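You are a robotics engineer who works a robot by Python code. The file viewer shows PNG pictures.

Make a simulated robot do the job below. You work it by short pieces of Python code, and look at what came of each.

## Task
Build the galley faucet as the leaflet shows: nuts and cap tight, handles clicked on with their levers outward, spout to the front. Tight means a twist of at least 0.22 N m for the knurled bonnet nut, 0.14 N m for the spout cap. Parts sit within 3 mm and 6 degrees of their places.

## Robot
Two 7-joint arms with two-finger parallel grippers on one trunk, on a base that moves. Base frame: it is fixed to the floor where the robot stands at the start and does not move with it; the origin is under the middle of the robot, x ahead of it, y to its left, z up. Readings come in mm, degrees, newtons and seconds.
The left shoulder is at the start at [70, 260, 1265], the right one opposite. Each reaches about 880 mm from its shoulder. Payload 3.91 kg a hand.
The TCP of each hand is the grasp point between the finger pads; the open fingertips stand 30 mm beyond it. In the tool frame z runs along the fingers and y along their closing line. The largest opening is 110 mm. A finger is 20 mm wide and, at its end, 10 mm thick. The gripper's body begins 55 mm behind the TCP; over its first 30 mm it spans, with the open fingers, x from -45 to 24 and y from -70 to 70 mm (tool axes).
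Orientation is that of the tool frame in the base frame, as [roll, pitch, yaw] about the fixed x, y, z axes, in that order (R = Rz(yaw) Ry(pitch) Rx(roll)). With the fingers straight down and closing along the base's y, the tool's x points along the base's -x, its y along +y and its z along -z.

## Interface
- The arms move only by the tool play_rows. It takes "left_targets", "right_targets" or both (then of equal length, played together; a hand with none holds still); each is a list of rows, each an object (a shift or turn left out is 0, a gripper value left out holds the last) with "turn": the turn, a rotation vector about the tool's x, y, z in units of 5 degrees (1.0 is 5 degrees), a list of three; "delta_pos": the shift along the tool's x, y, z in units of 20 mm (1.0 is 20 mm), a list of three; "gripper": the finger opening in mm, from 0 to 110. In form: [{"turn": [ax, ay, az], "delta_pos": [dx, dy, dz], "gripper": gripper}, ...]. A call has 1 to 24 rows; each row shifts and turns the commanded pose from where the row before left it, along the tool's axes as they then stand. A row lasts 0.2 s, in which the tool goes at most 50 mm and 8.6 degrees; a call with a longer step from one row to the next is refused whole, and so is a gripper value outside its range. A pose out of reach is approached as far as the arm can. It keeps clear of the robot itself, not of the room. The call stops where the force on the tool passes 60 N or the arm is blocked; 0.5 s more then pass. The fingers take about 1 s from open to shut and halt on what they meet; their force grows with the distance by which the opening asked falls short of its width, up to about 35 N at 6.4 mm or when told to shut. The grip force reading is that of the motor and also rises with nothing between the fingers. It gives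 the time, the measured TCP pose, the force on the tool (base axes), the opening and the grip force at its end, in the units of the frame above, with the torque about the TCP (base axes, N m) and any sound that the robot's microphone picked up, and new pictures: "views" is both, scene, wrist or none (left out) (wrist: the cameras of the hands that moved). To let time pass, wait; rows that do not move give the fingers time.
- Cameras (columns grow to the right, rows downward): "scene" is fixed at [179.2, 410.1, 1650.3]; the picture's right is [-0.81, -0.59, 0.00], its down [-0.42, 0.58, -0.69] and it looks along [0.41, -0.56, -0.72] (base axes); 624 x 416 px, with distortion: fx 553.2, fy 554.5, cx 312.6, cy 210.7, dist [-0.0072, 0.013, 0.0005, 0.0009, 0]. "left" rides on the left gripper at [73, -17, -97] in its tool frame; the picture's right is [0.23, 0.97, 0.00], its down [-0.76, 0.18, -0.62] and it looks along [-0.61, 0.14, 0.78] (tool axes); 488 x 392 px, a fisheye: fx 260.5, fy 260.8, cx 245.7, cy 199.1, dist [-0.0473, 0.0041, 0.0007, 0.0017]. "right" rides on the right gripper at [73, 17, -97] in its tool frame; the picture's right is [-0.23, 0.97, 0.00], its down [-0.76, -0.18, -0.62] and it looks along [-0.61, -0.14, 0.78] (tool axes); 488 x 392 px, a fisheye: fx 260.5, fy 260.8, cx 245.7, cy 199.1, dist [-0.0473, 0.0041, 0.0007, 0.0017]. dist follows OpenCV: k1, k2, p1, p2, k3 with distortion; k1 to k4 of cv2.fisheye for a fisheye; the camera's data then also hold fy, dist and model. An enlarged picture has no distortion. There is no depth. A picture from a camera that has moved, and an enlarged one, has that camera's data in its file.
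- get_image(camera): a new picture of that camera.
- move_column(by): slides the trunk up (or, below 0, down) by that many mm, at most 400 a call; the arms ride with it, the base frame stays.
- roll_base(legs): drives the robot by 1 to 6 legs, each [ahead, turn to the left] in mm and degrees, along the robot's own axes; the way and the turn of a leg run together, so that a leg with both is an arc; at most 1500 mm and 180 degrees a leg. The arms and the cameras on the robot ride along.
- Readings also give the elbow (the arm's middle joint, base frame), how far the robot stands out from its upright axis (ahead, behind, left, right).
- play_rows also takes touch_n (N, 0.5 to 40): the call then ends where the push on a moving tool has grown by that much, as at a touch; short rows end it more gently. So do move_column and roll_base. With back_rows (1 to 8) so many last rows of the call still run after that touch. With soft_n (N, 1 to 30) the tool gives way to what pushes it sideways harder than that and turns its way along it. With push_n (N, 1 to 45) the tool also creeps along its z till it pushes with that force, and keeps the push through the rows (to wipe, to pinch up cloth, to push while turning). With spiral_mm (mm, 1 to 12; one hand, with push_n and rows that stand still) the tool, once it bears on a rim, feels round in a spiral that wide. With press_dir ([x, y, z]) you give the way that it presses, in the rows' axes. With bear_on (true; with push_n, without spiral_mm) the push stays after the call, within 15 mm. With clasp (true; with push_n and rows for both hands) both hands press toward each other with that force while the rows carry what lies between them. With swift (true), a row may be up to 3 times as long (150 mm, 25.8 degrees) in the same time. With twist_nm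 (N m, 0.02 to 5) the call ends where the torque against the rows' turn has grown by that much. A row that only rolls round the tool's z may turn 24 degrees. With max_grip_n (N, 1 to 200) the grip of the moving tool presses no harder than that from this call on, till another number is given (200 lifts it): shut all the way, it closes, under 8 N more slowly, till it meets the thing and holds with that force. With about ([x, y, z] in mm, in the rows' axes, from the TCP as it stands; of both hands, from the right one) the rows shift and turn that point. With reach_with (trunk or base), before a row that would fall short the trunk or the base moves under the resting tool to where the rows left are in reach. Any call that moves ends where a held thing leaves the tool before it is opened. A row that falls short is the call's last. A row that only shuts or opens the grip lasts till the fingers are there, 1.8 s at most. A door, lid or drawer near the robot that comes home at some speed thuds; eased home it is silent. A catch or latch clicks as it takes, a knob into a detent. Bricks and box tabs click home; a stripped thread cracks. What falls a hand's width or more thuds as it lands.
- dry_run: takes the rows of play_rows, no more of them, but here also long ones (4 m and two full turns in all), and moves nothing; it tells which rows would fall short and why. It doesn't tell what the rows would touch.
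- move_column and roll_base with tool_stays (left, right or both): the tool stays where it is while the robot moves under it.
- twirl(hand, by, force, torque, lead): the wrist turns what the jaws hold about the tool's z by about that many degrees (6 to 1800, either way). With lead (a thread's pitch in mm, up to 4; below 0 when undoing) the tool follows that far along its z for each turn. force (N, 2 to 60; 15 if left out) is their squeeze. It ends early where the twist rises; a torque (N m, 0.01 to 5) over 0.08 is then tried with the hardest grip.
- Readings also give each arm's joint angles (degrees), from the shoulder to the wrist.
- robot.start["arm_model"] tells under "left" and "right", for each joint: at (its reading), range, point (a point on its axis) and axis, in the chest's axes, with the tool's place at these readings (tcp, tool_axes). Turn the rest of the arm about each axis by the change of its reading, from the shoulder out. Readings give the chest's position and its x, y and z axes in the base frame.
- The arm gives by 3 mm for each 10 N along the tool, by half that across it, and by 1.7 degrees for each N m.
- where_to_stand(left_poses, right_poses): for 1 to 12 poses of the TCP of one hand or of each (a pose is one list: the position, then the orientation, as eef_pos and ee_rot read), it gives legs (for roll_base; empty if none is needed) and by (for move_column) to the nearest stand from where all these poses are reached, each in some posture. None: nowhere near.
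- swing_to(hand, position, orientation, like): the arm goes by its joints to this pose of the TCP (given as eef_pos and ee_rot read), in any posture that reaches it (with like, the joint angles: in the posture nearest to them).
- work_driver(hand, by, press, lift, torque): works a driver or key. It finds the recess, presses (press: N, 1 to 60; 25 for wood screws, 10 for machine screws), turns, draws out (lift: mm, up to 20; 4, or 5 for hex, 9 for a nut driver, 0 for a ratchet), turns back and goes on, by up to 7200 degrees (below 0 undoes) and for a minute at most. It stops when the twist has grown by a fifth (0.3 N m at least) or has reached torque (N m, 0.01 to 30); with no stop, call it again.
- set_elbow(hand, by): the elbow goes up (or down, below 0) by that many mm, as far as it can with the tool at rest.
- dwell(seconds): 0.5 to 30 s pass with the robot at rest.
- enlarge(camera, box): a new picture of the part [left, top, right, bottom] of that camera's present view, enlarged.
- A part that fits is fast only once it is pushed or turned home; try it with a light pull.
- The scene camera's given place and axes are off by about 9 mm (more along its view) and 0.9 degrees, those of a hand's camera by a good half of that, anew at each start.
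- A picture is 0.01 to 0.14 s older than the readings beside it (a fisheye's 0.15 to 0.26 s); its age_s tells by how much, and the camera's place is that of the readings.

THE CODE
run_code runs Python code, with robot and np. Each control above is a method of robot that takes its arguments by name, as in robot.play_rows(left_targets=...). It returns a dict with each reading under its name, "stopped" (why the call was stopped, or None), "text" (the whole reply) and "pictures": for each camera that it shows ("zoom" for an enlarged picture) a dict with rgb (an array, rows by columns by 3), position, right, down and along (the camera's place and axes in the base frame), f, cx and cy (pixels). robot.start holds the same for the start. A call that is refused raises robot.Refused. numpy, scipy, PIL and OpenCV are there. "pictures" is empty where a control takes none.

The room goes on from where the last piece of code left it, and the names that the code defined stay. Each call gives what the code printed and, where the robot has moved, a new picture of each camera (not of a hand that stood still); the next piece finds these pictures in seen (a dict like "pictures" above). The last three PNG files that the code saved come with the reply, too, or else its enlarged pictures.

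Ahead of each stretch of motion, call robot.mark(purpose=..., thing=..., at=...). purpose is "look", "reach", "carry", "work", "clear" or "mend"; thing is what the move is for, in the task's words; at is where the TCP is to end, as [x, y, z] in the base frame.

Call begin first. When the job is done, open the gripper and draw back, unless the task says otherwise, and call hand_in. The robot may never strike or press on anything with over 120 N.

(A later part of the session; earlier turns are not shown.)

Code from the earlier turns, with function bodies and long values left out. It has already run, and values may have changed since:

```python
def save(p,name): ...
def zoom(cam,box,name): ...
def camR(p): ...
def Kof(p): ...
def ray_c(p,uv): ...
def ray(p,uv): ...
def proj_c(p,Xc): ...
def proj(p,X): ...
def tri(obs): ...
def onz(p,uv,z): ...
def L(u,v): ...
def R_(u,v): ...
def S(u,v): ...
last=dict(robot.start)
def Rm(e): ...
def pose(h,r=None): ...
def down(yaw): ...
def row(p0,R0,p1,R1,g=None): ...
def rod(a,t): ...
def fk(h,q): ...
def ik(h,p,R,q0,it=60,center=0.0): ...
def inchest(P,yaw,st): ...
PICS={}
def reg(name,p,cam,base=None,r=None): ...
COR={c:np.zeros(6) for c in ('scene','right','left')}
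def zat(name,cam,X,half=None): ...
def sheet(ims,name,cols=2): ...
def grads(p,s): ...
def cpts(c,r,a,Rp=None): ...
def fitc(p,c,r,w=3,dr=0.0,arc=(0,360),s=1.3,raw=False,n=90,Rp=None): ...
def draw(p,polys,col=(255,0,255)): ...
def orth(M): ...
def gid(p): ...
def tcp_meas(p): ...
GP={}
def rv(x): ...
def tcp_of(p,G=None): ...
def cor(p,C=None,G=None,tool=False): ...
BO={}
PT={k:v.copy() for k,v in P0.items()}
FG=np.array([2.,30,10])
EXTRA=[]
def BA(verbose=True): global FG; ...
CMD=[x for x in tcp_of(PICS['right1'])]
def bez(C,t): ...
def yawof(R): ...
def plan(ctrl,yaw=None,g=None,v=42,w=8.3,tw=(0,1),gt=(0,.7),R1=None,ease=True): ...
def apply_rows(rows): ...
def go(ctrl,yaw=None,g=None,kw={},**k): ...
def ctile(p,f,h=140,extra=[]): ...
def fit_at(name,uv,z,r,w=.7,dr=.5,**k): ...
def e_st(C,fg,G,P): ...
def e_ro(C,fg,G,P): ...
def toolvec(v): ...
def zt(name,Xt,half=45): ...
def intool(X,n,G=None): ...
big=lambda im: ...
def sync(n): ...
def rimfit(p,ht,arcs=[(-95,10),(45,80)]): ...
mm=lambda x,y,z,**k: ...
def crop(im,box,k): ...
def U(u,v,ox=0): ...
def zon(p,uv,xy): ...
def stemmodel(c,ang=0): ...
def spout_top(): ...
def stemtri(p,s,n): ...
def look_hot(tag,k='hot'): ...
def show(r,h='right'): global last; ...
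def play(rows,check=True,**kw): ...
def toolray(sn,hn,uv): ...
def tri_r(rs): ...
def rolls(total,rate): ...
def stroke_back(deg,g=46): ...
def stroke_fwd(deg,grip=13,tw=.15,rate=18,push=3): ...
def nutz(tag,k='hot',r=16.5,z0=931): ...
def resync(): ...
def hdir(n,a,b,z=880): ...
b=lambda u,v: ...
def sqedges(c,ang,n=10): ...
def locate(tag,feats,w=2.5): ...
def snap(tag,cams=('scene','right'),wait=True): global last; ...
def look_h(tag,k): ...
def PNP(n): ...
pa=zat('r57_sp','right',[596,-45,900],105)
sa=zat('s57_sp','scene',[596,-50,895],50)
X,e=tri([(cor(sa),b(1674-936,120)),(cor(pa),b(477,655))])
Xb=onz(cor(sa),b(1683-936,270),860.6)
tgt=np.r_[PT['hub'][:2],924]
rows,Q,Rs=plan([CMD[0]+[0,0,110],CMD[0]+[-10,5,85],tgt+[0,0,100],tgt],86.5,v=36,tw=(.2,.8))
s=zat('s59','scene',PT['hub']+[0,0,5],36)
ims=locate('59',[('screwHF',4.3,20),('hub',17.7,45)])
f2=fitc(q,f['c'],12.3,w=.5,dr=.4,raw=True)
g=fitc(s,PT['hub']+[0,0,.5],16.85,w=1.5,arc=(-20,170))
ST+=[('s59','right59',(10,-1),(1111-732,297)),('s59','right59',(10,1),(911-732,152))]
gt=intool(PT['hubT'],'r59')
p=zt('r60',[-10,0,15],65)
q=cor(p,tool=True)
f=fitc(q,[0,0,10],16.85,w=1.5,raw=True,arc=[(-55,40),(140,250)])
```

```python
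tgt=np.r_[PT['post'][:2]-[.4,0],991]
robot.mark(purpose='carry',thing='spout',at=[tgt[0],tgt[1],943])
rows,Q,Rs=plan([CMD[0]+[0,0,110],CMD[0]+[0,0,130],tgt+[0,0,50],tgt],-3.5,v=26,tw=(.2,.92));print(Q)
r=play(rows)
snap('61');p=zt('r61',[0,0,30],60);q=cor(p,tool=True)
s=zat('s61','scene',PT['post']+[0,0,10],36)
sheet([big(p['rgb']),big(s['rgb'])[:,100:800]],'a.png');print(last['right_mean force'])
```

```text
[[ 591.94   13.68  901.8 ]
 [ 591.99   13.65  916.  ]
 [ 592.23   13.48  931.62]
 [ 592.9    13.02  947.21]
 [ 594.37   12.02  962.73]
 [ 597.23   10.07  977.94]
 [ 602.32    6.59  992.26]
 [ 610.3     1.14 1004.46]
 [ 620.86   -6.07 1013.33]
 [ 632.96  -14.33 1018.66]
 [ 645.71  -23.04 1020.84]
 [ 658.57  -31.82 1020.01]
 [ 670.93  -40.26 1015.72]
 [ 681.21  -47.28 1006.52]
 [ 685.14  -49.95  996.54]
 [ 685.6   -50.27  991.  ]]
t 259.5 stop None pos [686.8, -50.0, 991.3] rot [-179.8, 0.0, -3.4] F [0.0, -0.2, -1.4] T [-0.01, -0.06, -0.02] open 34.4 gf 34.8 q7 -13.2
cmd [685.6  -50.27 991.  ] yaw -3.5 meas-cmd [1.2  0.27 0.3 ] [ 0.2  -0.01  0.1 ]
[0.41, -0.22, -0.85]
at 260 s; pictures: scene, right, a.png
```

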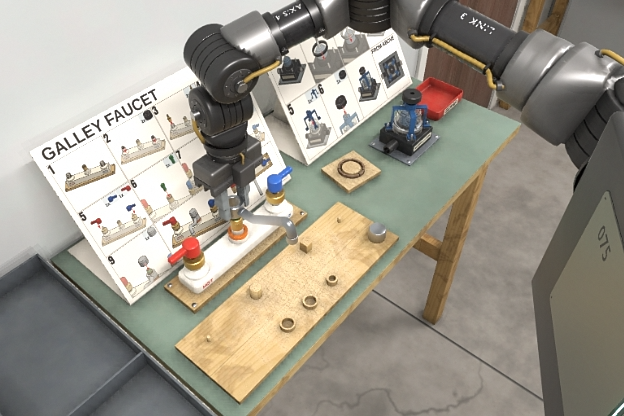

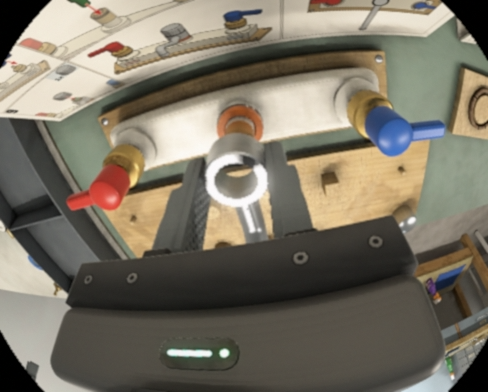

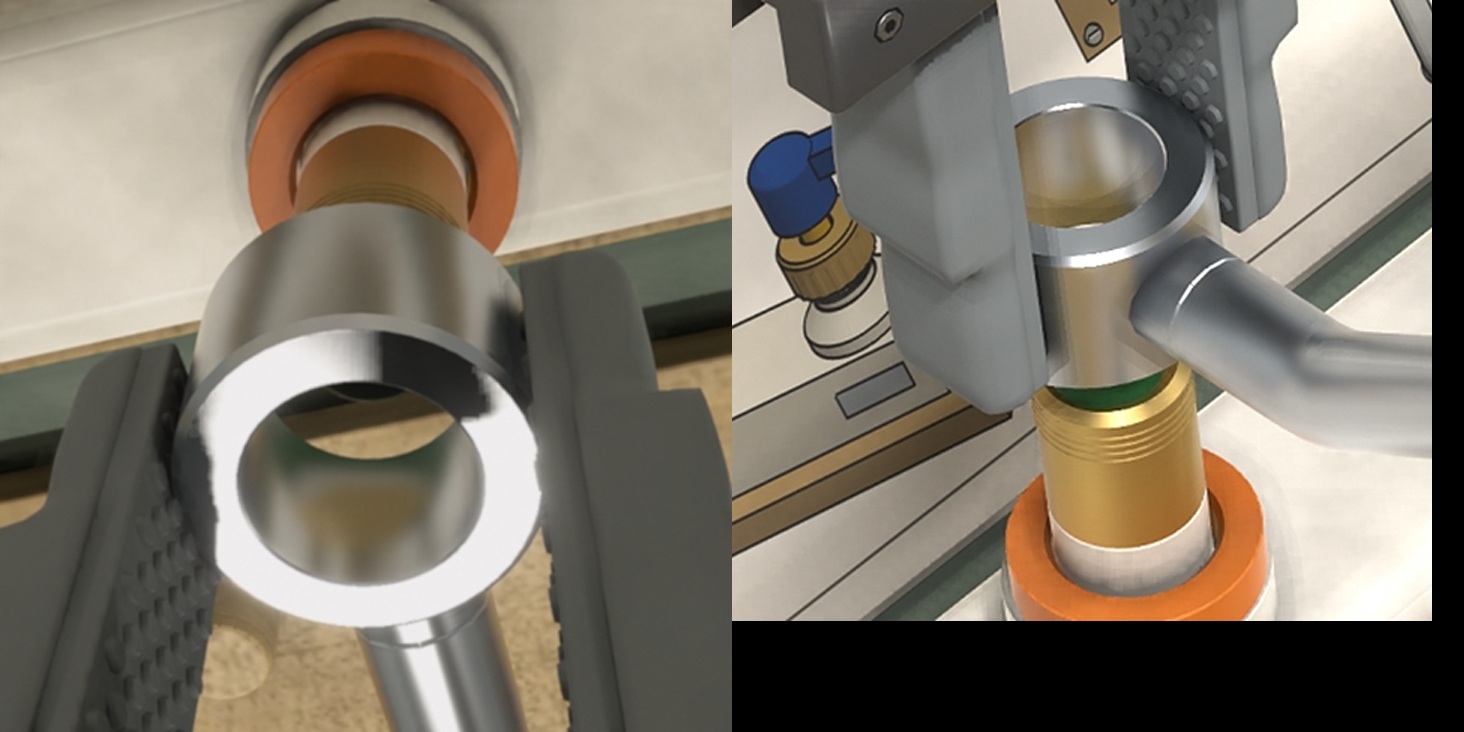

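```python
fb=fitc(p,PT['band'],11,w=2,arc=(-80,70));BO[('r61','band')]=(fb['uv'],1.5)
ims=locate('61',[('screwCF',4.3,20)][:0])
PT['screwCB']=PT['screwCF']+PT['screwHB']-PT['screwHF']
ims=locate('61',[('screwHB',4.3,18),('screwCB',4.3,18)])
ST+=[('s61','right61',(-10,-1),((1243-732+100)/1.5,232/1.5))]
PNP('r61');print('post',intool(PT['post'],'r61'),intool(PT['band'],'r61'));x,R=tcp_of(p)
f1=fitc(q,[.4,0,10.5],11.35,w=1.5,raw=True);g1=fitc(s,x+R@f1['c'],11.35,w=1.5,arc=(130,360));X,e=tri([(cor(p),f1['uv']),(cor(s),g1['uv'])]);print('top',f1['c'],intool(g1['c'],'r61'),intool(X,'r61'),e)
f2=fitc(q,[.4,0,34],17.9,w=2,raw=True,arc=(-60,55));g2=fitc(s,x+R@f2['c'],17.9,w=2,arc=(115,180));X2,e=tri([(cor(p),f2['uv']),(cor(s),g2['uv'])]);print('bottom',f2['c'],intool(g2['c'],'r61'),intool(X2,'r61'),e)
f0=fitc(cor(PICS['r60'],tool=True),[.4,0,34],17.9,w=2,raw=True,arc=(-60,45));f00=fitc(cor(PICS['r60'],tool=True),[.4,0,10.5],11.35,w=1,raw=True);print('at pick',f00['c'],f0['c'])
sheet([big(draw(p,[fb,f1,f2])),big(draw(s,[g1,g2]))[:,100:800]],'a.png');sheet(ims,'b.png')
```

```text
screwHB [-0.3   1.13  0.  ]
screwCB [-0.23  0.8   0.  ]
pnp [686.06 -50.22 991.  ] res [ -0.51   0.24   0.27  -0.62  -0.73  -0.14 -64.02  49.28]
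post [ 0.03  0.34 47.72] [ 0.09  0.44 73.48]
top [ 0.73 -0.38 10.5 ] [ 0.66  0.48 10.5 ] [ 0.71  0.02 10.31] [0.38 0.38]
bottom [ 0.84 -0.04 34.  ] [ 0.79 -0.62 34.  ] [ 0.93 -0.24 34.25] [0.26 0.26]
at pick [ 0.63 -0.12 10.5 ] [ 0.16 -0.33 34.  ]
at 260 s; pictures: a.png, b.png
```

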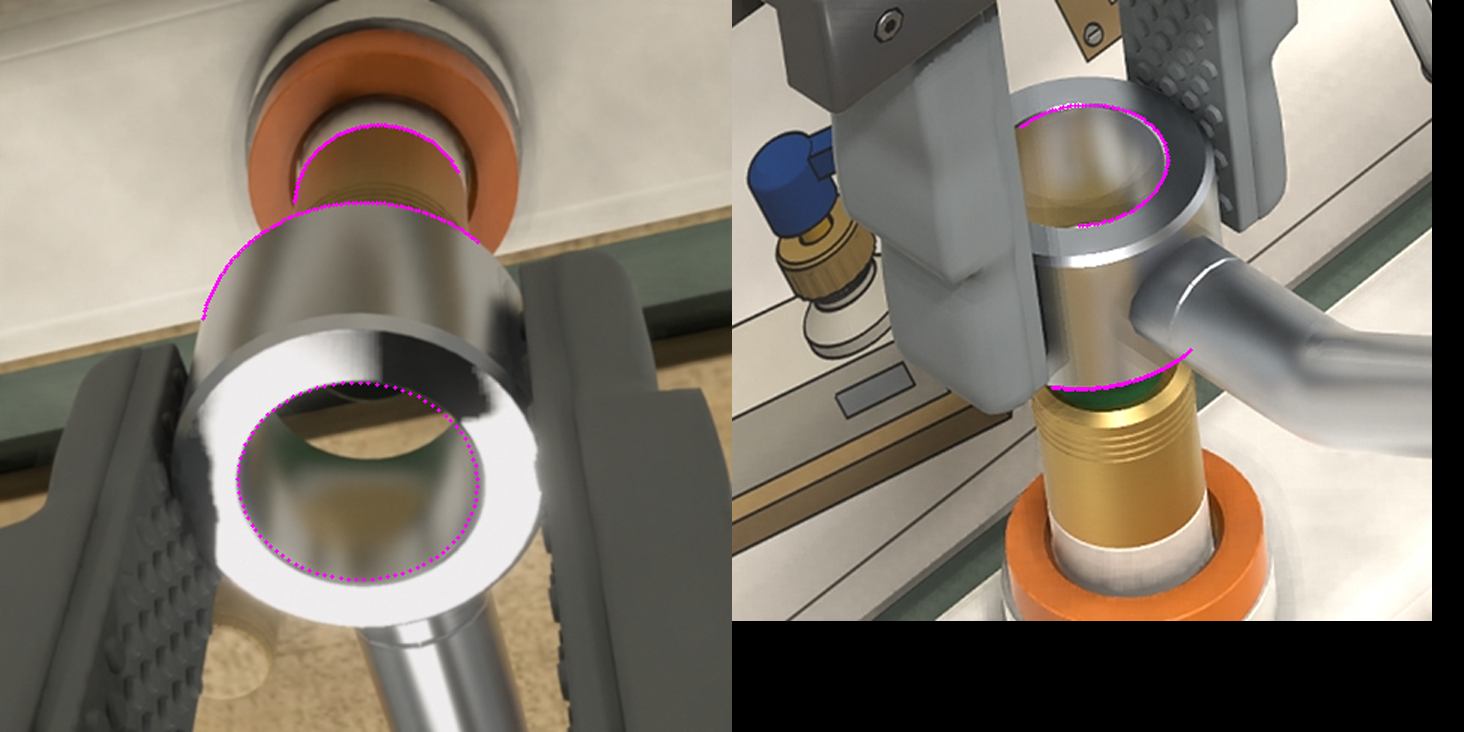

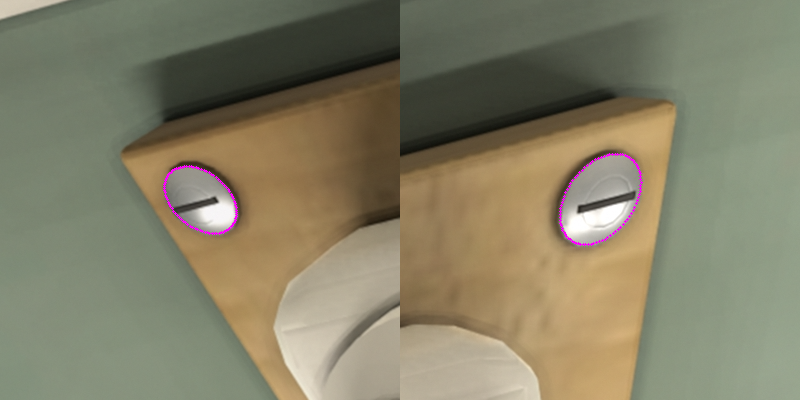

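```python
ST[-1]=('s61','right61',(-10,1),ST[-1][3]);GP.pop(gid(p))
PNP('r61');pt=intool(PT['post'],'r61');print('post',pt);sync('r61')
f2=fitc(q,[.8,0,34.2],17.9,w=1,raw=True,arc=(-60,55));print(f2['c'])
o=np.array([pt[0]-.8,pt[1]+.1,0]);assert np.abs(o).max()<1.5
a=CMD[0]+toolvec(o)-[0,0,4];b_=a-[0,0,45.5]
r=go([a,a,b_],v=6,kw=dict(touch_n=5))
snap('62');p=zt('r62',[0,0,20],60);s=zat('s62','scene',PT['post']-[0,0,15],36)
ims=locate('62',[('screwHB',4.3,18),('screwCB',4.3,18)]);PNP('r62');print(last['right_mean force'])
sheet([big(p['rgb']),big(s['rgb'])[:,100:800]],'a.png')
```

```text
pnp [686.05 -50.08 990.84] res [-0.14  0.35  0.18 -0.51 -0.28 -0.23 -0.55  0.42]
post [ 0.05  0.47 47.55]
[ 0.76 -0.08 34.2 ]
10 rows
t 263.0 stop stopped in row 10 (right hand): the force on the tool changed by as much as was asked; the commanded pose now lies on the row's line, as far along as the tool got pos [686.0, -50.8, 943.2] rot [-179.8, 0.1, -3.3] F [-0.3, -0.3, 0.0] T [-0.03, -0.03, -0.02] open 34.4 gf 34.6 q7 -14.1
cmd [685.27 -50.6  941.34] yaw -3.5 meas-cmd [ 0.73 -0.2   1.86] [0.21 0.09 0.2 ]
screwHB [0.36 0.76 0.  ]
screwCB [0.11 0.08 0.  ]
pnp [685.45 -50.6  942.93] res [ 0.2   0.14 -0.07 -0.16]
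[-0.01, -0.02, 0.71]
at 263 s; pictures: scene, right, a.png
```

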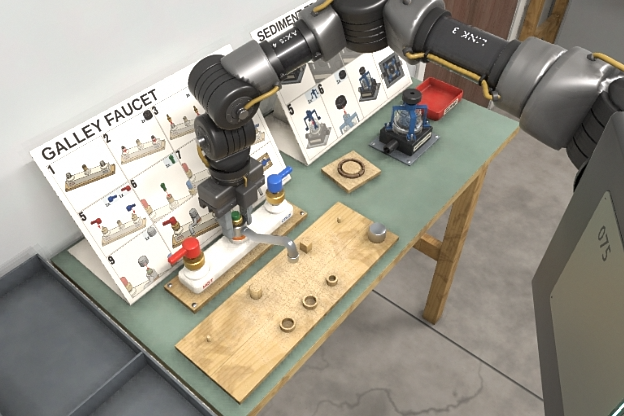

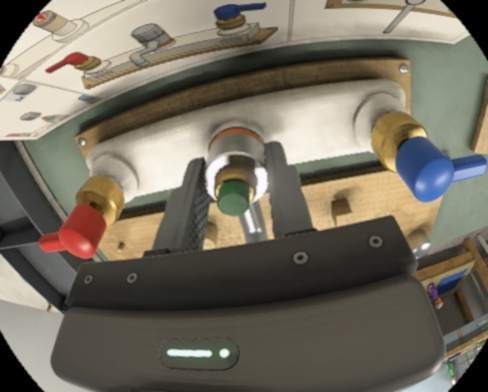

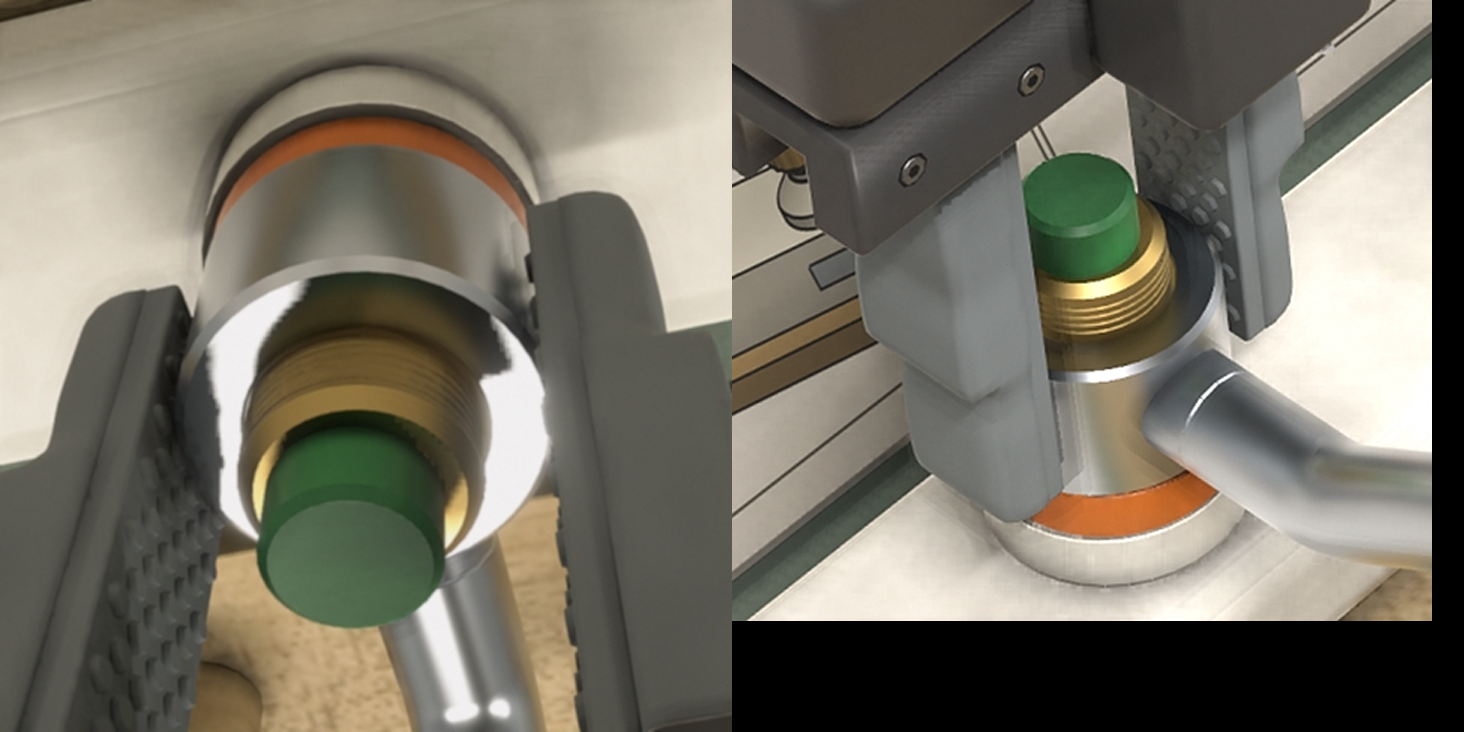

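```python
def aer(s,c0):
    return fitc(s,c0,8.8,w=3,dr=.6,arc=(55,215))
# aerator's lower edge at the pick, then now
f0=fitc(sa,[584.1,-120.3,879],8.8,w=2,dr=.6,arc=(50,200));z0=zon(sa,f0['uv'],[584.1,-120.3])[2];print(f0['c'],f0['r'],z0)
c=PT['post']+134.4*np.array([np.cos(np.radians(176.5)),np.sin(np.radians(176.5)),0]);c[2]=z0+48
s=zat('s62t','scene',c+[0,0,15],30);f=fitc(s,c,f0['r'],w=5,arc=(50,200));d=f['c']-PT['post'];print(f['c'],np.hypot(*d[:2]),np.degrees(np.arctan2(d[1],d[0])))
d=PT['hot']-PT['cold'];print('front',np.degrees(np.arctan2(d[1],d[0]))+90)
sheet([draw(sa,[f0]),draw(s,[f])],'a.png')
```

```text
[ 584.93 -121.21  879.  ] 7.9995730443846185 880.4914569806014
[552.5  -43.41 928.49] 133.67986162515015 177.0556861105275
front 176.48199768756945
at 263 s; pictures: a.png
```

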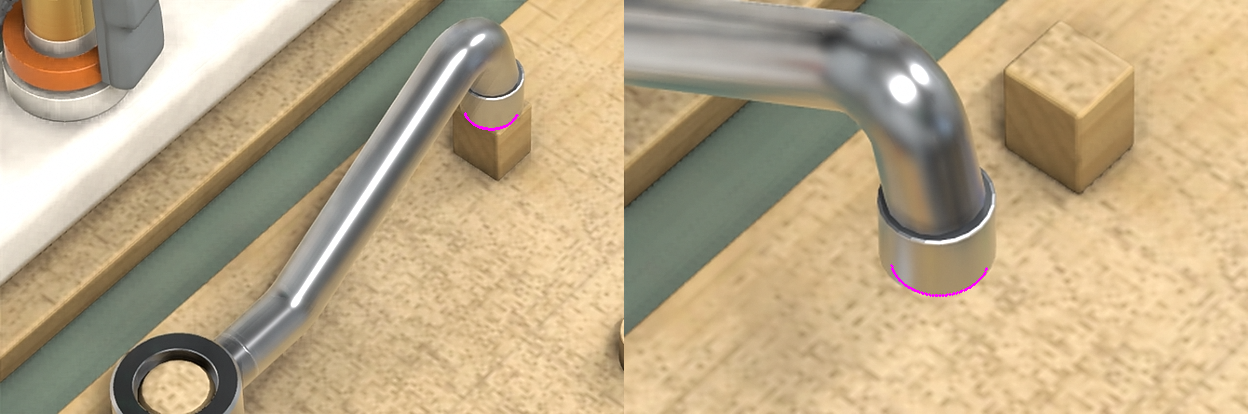

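```python
sync('r62')
robot.mark(purpose='clear',thing='spout',at=(CMD[0]+[0,0,60]).tolist())
r=play([{'gripper':52}],check=False)
tgt=np.r_[PT['cap'][:2],925]
robot.mark(purpose='reach',thing='spout cap',at=[tgt[0],tgt[1],895])
rows,Q,Rs=plan([CMD[0]+[0,0,150],CMD[0]+[-20,-30,110],tgt+[0,0,150],tgt],120,v=40,w=8.5,tw=(.1,1));print(Q)
r=play(rows)
snap('63');p=zt('r63',[0,0,45],50);q=cor(p,tool=True)
s=zat('s63','scene',PT['cap']+[0,0,5],36)
ims=locate('63',[('screwCF',4.3,20),('cap',15.4,45)])
PNP('r63');gt=intool(PT['cap'],'r63');print(gt,PT['cap'])
s2=zat('s63p','scene',PT['post']+[-50,0,0],70)
sheet([big(p['rgb']),np.vstack([s['rgb'],s2['rgb']])],'a.png');sheet(ims,'b.png')
```

```text
t 264.0 stop None pos [685.9, -50.0, 943.9] rot [-179.8, 0.1, -3.3] F [0.5, -1.0, 0.4] T [0.01, -0.01, -0.06] open 51.5 gf 0.0 q7 -13.9
   right_mean force : [0.12, -0.17, 0.65]
cmd [685.45 -50.6  942.93] yaw -3.5 meas-cmd [0.45 0.6  0.97] [0.21 0.09 0.2 ]
[[ 685.39  -50.68  954.9 ]
 [ 684.73  -51.54  978.81]
 [ 682.22  -54.48 1004.83]
 [ 675.28  -61.9  1028.96]
 [ 661.2   -75.93 1045.77]
 [ 642.9   -93.32 1052.85]
 [ 623.58 -111.14 1053.97]
 [ 604.13 -128.71 1051.56]
 [ 584.83 -145.89 1046.52]
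 [ 565.88 -162.55 1039.03]
 [ 547.56 -178.49 1028.88]
 [ 530.37 -193.31 1015.59]
 [ 515.18 -206.31  998.52]
 [ 503.29 -216.41  977.39]
 [ 495.96 -222.6   952.95]
 [ 493.72 -224.48  934.4 ]
 [ 493.46 -224.7   925.  ]]
t 268.0 stop None pos [493.6, -224.8, 924.3] rot [-179.9, -0.1, 120.1] F [-0.6, -0.5, 0.4] T [0.03, -0.02, 0.02] open 51.5 gf 0.1 q7 -124.6
cmd [ 493.46 -224.7   925.  ] yaw 120.0 meas-cmd [ 0.14 -0.1  -0.7 ] [0.04 0.14 0.1 ]
screwCF [-0.59  0.23  0.  ]
cap [-0.3   0.44  0.  ]
pnp [ 493.82 -224.57  924.65] res [ 0.07 -0.11 -0.01  0.18]
[-0.01 -0.31 39.86] [ 493.46 -224.7   884.79]
at 268 s; pictures: scene, right, a.png, b.png
```

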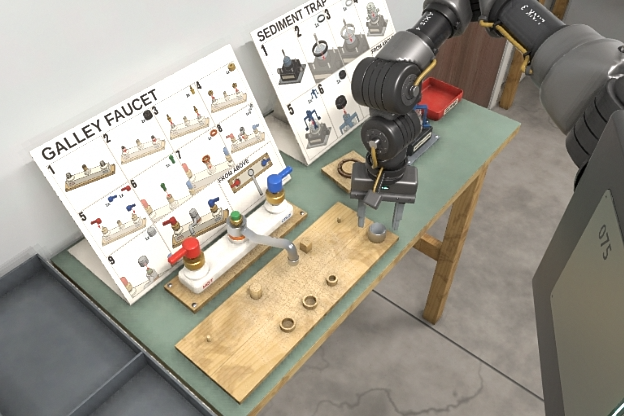

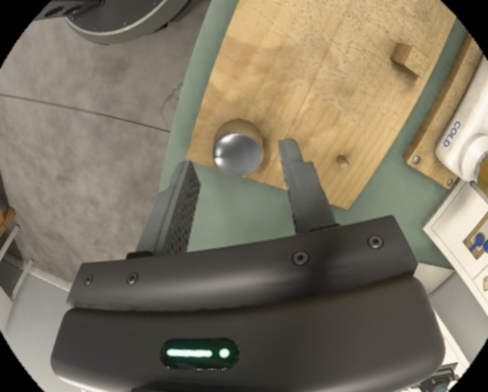

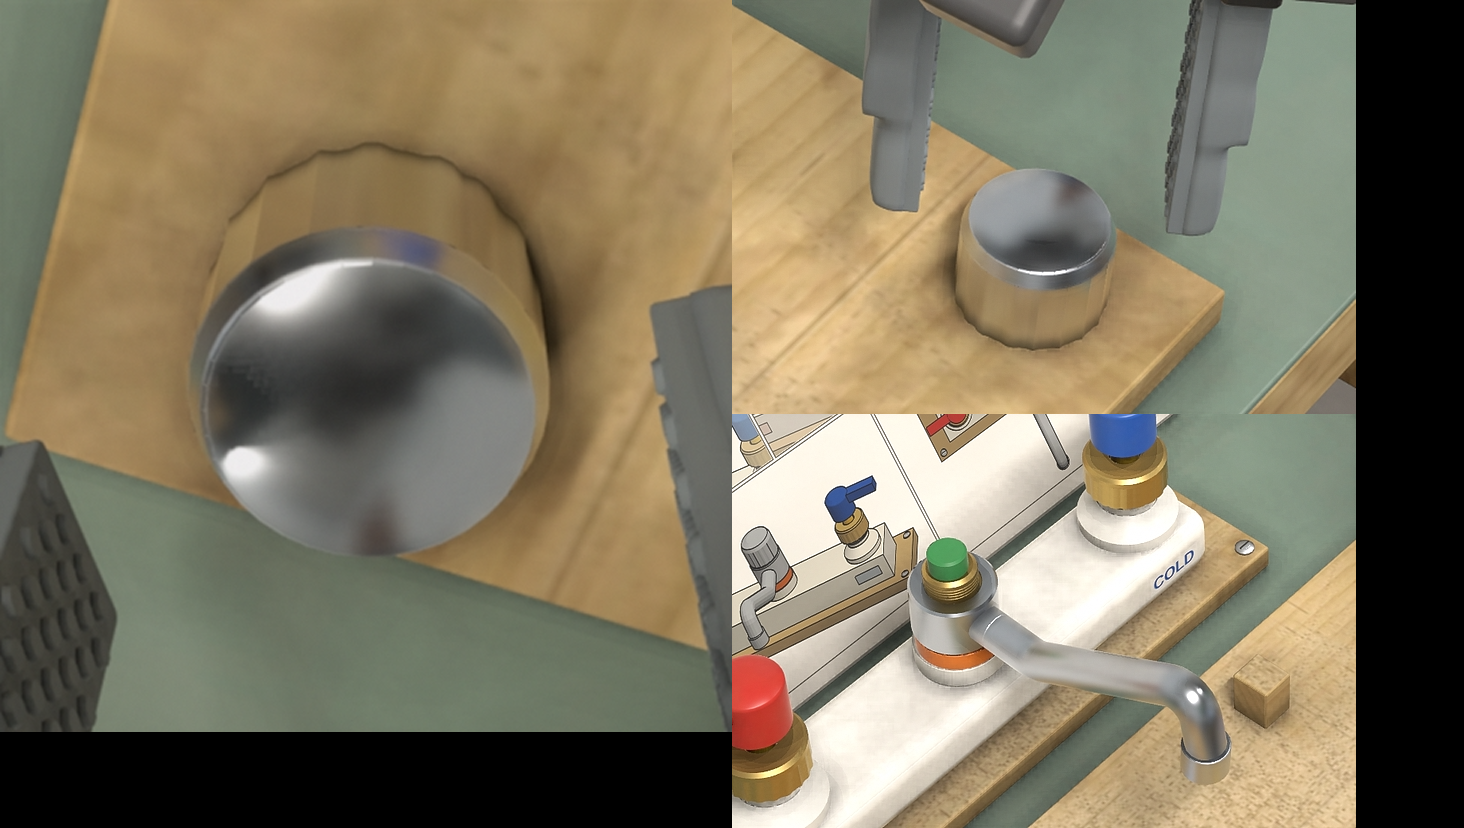

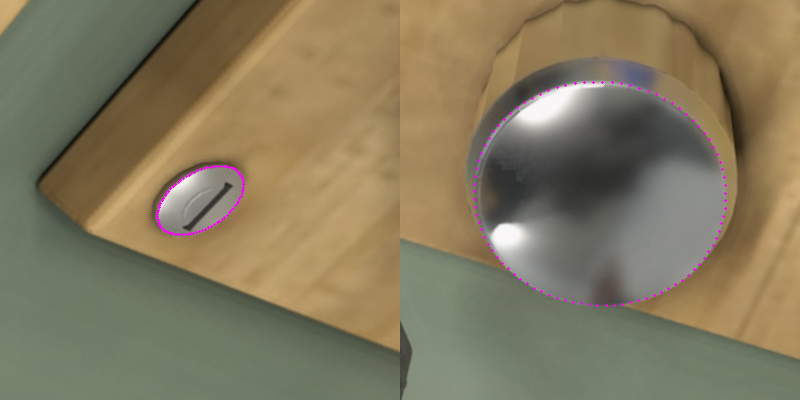

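```python
sync('r63')
r=go([CMD[0]+toolvec([gt[0],gt[1],6]),CMD[0]+toolvec([gt[0],gt[1],CMD[0][2]-895.8])],v=12)
r=play([{'gripper':0}],check=False,max_grip_n=22)
snap('64');p=zt('r64',[0,0,15],58);q=cor(p,tool=True);f=fitc(q,[0,0,11],15.3,w=1.5,dr=.3,raw=True,arc=[(-70,40),(130,270)]);print(f['c'],f['r'],tcp_meas(p)[0])
s=zat('s64','scene',PT['cap'],34);x,R=tcp_of(p);g=fitc(s,PT['cap'],15.3,w=1.5);X,e=tri([(cor(p),f['uv']),(cor(s),g['uv'])]);print(intool(X,'r64'),X,e)
sheet([big(draw(p,[f])),draw(s,[g])],'a.png')
```

```text
4 rows
t 269.5 stop None pos [493.5, -225.1, 895.7] rot [-179.9, -0.1, 119.9] F [0.3, -0.4, 0.1] T [0.01, -0.02, 0.01] open 51.5 gf 0.0 q7 -127.0
cmd [ 493.55 -224.73  895.8 ] yaw 120.0 meas-cmd [-0.05 -0.37 -0.1 ] [ 0.04  0.14 -0.1 ]
t 270.7 stop None pos [493.9, -225.1, 896.2] rot [-179.8, -0.1, 120.0] F [-0.7, -1.6, 0.6] T [0.03, 0.0, 0.02] open 33.1 gf 19.7 q7 -127.1
   right_mean force : [0.02, -0.01, 0.39]
cmd [ 493.55 -224.73  895.8 ] yaw 120.0 meas-cmd [ 0.35 -0.37  0.4 ] [-0.01  0.22  0.  ]
[ 0.93  0.05 11.  ] 15.500323739861159 [ 493.6  -225.35  896.15]
[-0.39 -0.21 12.49] [ 493.58 -225.79  883.66] [0.3 0.3]
at 271 s; pictures: scene, right, a.png
```

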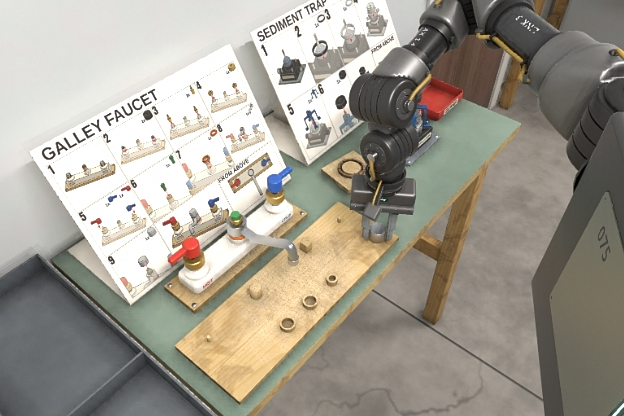

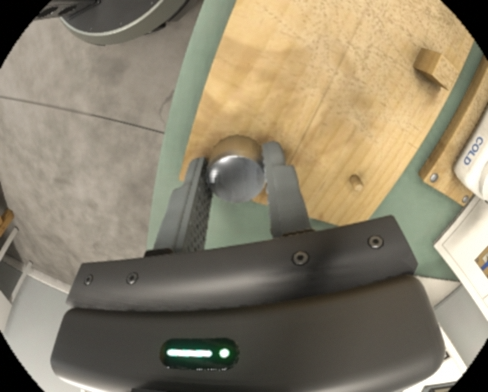

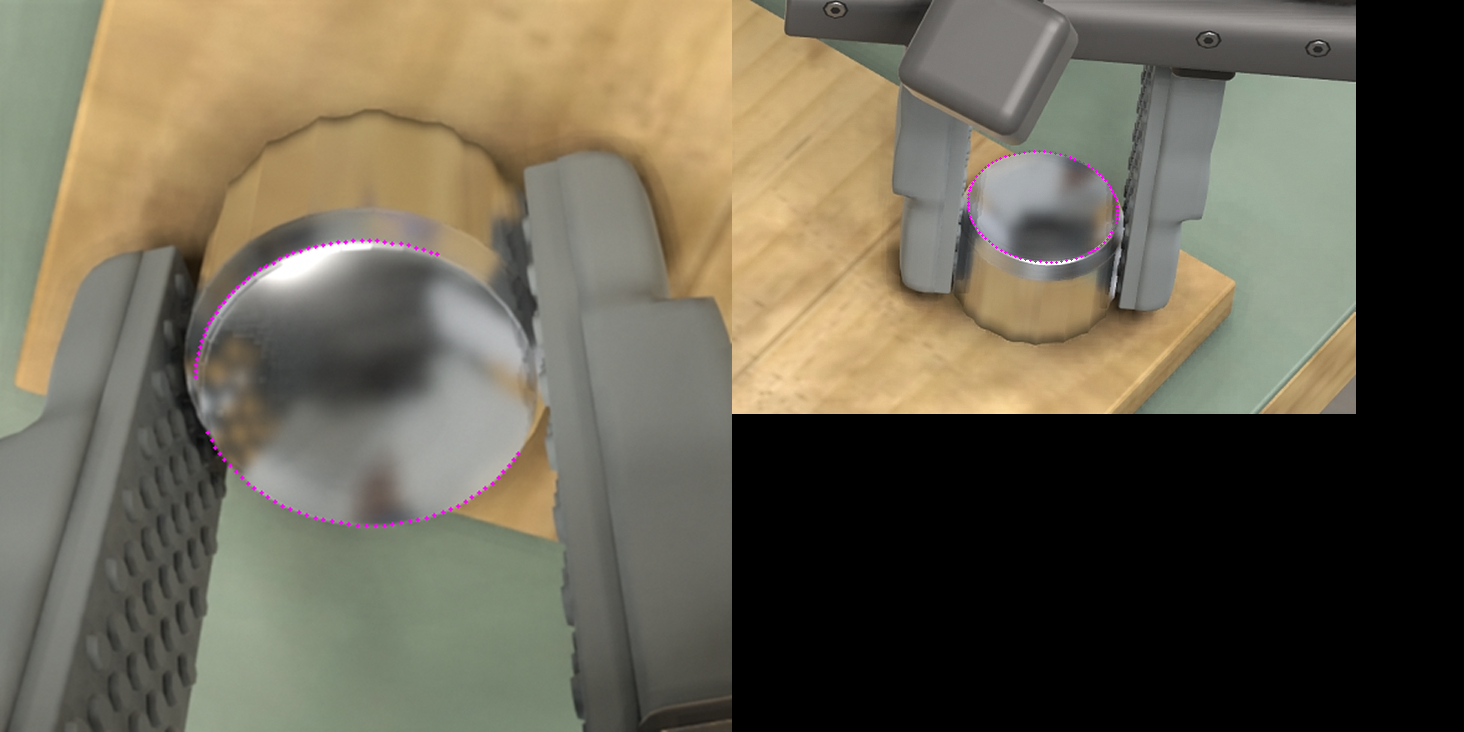

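```python
tgt=np.r_[PT['post'][:2],992]
robot.mark(purpose='carry',thing='spout cap',at=[tgt[0],tgt[1],973])
rows,Q,Rs=plan([CMD[0]+[0,0,140],tgt+[-60,-50,65],tgt+[0,0,60],tgt],125,v=40,tw=(.1,.7));print(Q)
r=play(rows)
snap('65');p=zt('r65',[0,0,35],60);q=cor(p,tool=True)
s=zat('s65','scene',PT['post']+[0,0,14],34)
ims=locate('65',[('screwCF',4.3,18),('screwHF',4.3,18)][:1])
x,R=tcp_of(p)
fh=fitc(p,np.r_[PT['post'][:2],932.8],16.85,w=2,arc=(40,160));print(fh['c'],intool(fh['c'],'r65'))
sheet([big(draw(p,[fh])),big(s['rgb'])[:,100:800]],'a.png');sheet(ims,'b.png',1)
```

```text
[[ 494.35 -223.98  913.1 ]
 [ 501.14 -217.63  946.39]
 [ 516.42 -203.39  978.13]
 [ 537.7  -183.67 1002.77]
 [ 562.48 -160.84 1020.56]
 [ 589.22 -136.39 1032.4 ]
 [ 617.09 -111.13 1038.65]
 [ 645.45  -85.71 1038.34]
 [ 672.47  -61.9  1026.75]
 [ 684.65  -51.42 1005.47]
 [ 686.    -50.27  992.  ]]
t 273.9 stop None pos [686.1, -51.0, 992.7] rot [179.8, 0.0, 125.1] F [0.7, -0.6, 0.6] T [0.01, -0.01, 0.01] open 33.1 gf 20.2 q7 -140.4
cmd [686.   -50.27 992.  ] yaw 125.0 meas-cmd [ 0.1  -0.73  0.7 ] [ 0.11 -0.16  0.1 ]
screwCF [ 0.07 -1.07  0.  ]
[685.74 -51.03 932.8 ] [-0.07  0.03 60.04]
at 274 s; pictures: scene, right, a.png, b.png
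```

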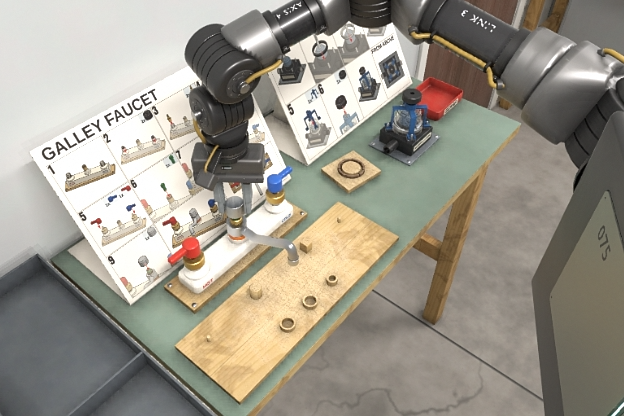

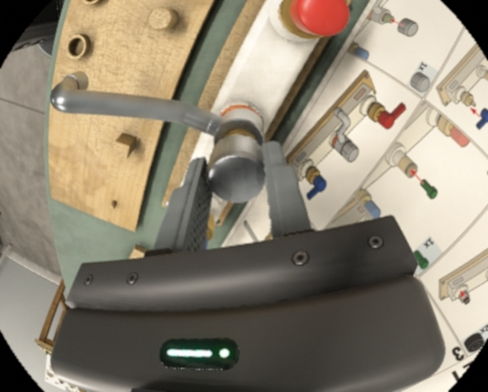

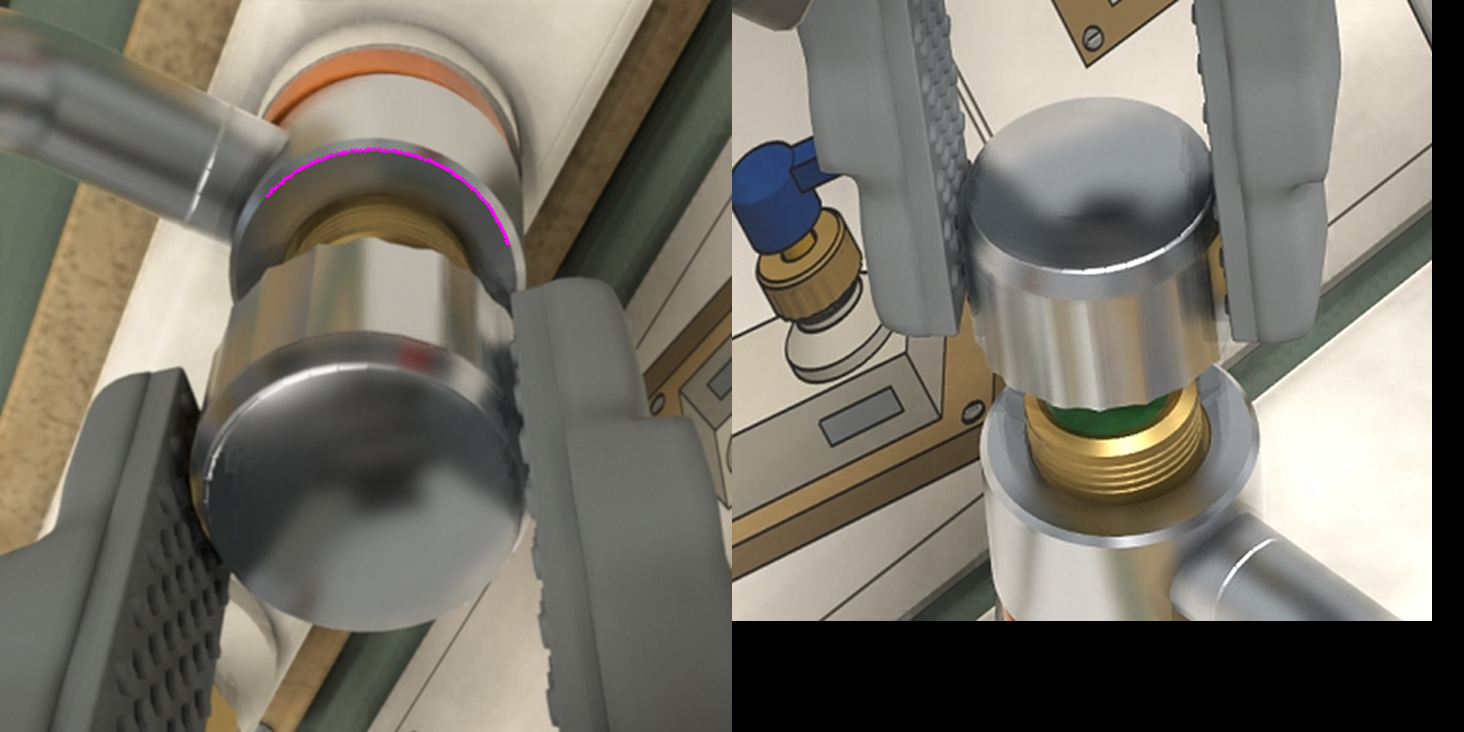

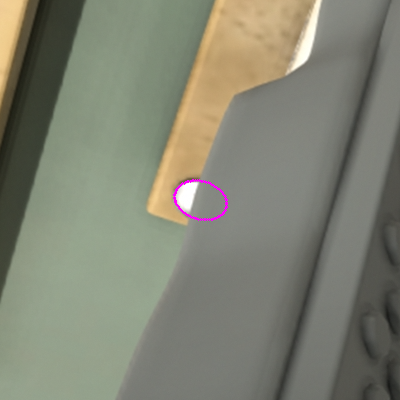

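```python
BO.pop(('r65_screwCF','screwCF'))
gh=fitc(s,np.r_[PT['post'][:2],932.8],16.85,w=1,arc=(50,220));PT['hubP']=gh['c'].copy();print(gh['c']);BO[('r65','hubP')]=(fh['uv'],1.5)
ST+=[('s65','right65',(10,-1),((1233-732+100)/1.5,341/1.5)),('s65','right65',(10,1),((958-732+100)/1.5,335/1.5))]
PNP('r65');pt=intool(PT['post'],'r65');print('post',pt);sync('r65')
o=np.array([pt[0]-.2,pt[1],0]);assert np.abs(o).max()<1.6
a=CMD[0]+toolvec(o)-[0,0,3];b_=a-[0,0,20]
r=go([a,a,b_],v=4,kw=dict(touch_n=4))
def look_cap(tag):
    snap(tag);p=zt('r'+tag,[0,0,25],60);s=zat('s'+tag,'scene',PT['post']+[0,0,0],34)
    s2=zat('s'+tag+'t','scene',[552.5,-43.4,943],40);f=fitc(s2,[552.5,-43.4,928.5],8,w=6,arc=(50,200));d=f['c']-PT['post'];print('tcp',tcp_meas(p)[0],'spout',np.hypot(*d[:2]),np.degrees(np.arctan2(d[1],d[0])))
    sheet([big(p['rgb']),big(s['rgb'])[:,100:800]],'a.png');sheet([draw(s2,[f])],'b.png',1)
look_cap('66')
```

```text
[685.68 -50.63 932.8 ]
pnp [685.55 -51.18 991.8 ] res [ 0.49  0.02 -0.17 -0.27 -0.49 -0.05]
post [ 0.49  0.8  48.52]
8 rows
t 276.4 stop stopped in row 8 (right hand): the force on the tool changed by as much as was asked; the commanded pose now lies on the row's line, as far along as the tool got pos [687.7, -51.0, 974.3] rot [179.9, -0.1, 125.1] F [-0.2, -0.8, 0.2] T [0.0, 0.03, -0.02] open 33.1 gf 20.1 q7 -140.8
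cmd [686.04 -50.49 968.8 ] yaw 125.0 meas-cmd [ 1.66 -0.51  5.5 ] [ 0.14 -0.02  0.1 ]
tcp [686.76 -50.81 974.07] spout 130.98487914405587 178.75658167042266
at 277 s; pictures: scene, right, a.png, b.png
```

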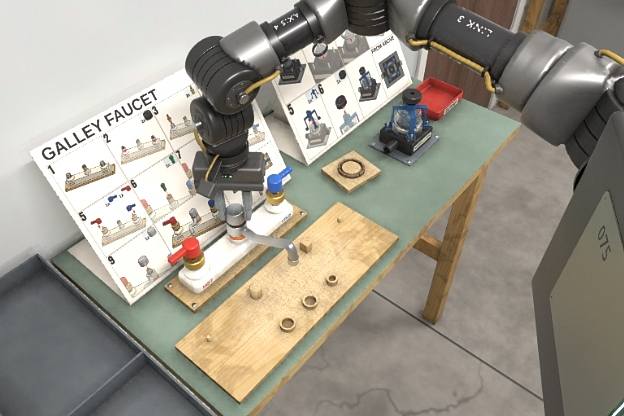

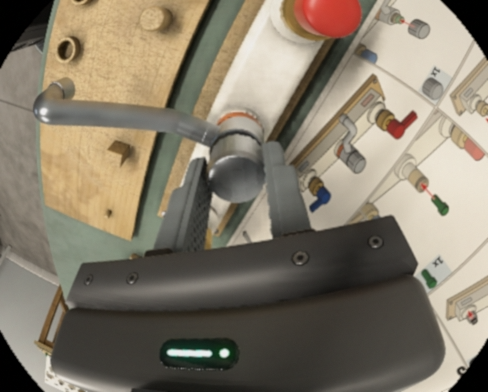

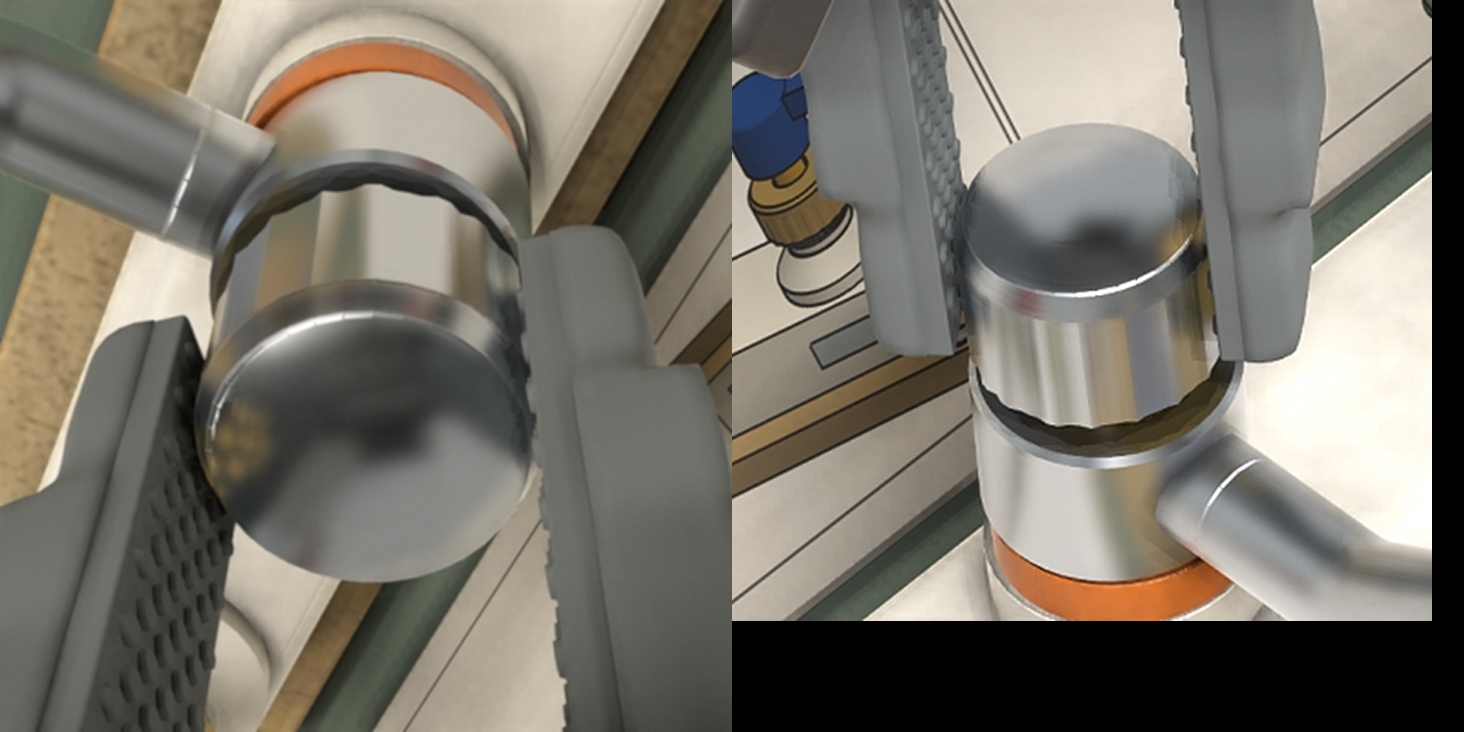

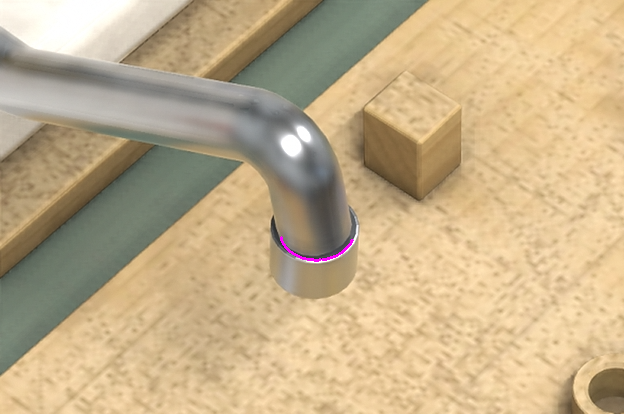

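```python
def look_cap(tag):
    snap(tag);p=zt('r'+tag,[0,0,25],60);s=zat('s'+tag,'scene',PT['post']+[0,0,0],34)
    s2=zat('s'+tag+'t','scene',[552.5,-43.4,943],40);f=fitc(s2,[552.5,-43.4,936],8,w=4,arc=(50,200));d=f['c']-PT['post'];print('tcp',tcp_meas(p)[0],'spout',np.hypot(*d[:2]),np.degrees(np.arctan2(d[1],d[0])))
    sheet([big(p['rgb']),big(s['rgb'])[:,100:800]],'a.png');sheet([draw(s2,[f])],'b.png',1)
f=fitc(PICS['s66t'],[552.5,-43.4,936],8,w=4,arc=(50,200));d=f['c']-PT['post'];print('before',np.hypot(*d[:2]),np.degrees(np.arctan2(d[1],d[0])))
CMD[0]=np.array([686.1,-50.5,974.0])
robot.mark(purpose='work',thing='spout cap',at=[686,-50.3,969])
r=play(rolls(288,18),push_n=4,twist_nm=0.12,max_grip_n=14)
look_cap('67')
```

```text
before 134.9388226084014 176.7967129359094
t 280.8 stop None pos [686.6, -50.8, 973.1] rot [179.9, 0.2, -162.9] F [0.6, -2.6, 3.3] T [-0.15, -0.09, 0.05] open 33.3 gf 14.8 q7 139.7
cmd [686.1 -50.5 974. ] yaw 197.0 meas-cmd [ 0.5 -0.3 -0.9] [ 0.15 -0.16  0.1 ]
tcp [686.22 -50.47 973.07] spout 134.9383661158525 176.8012865699794
at 281 s; pictures: scene, right, a.png, b.png
```

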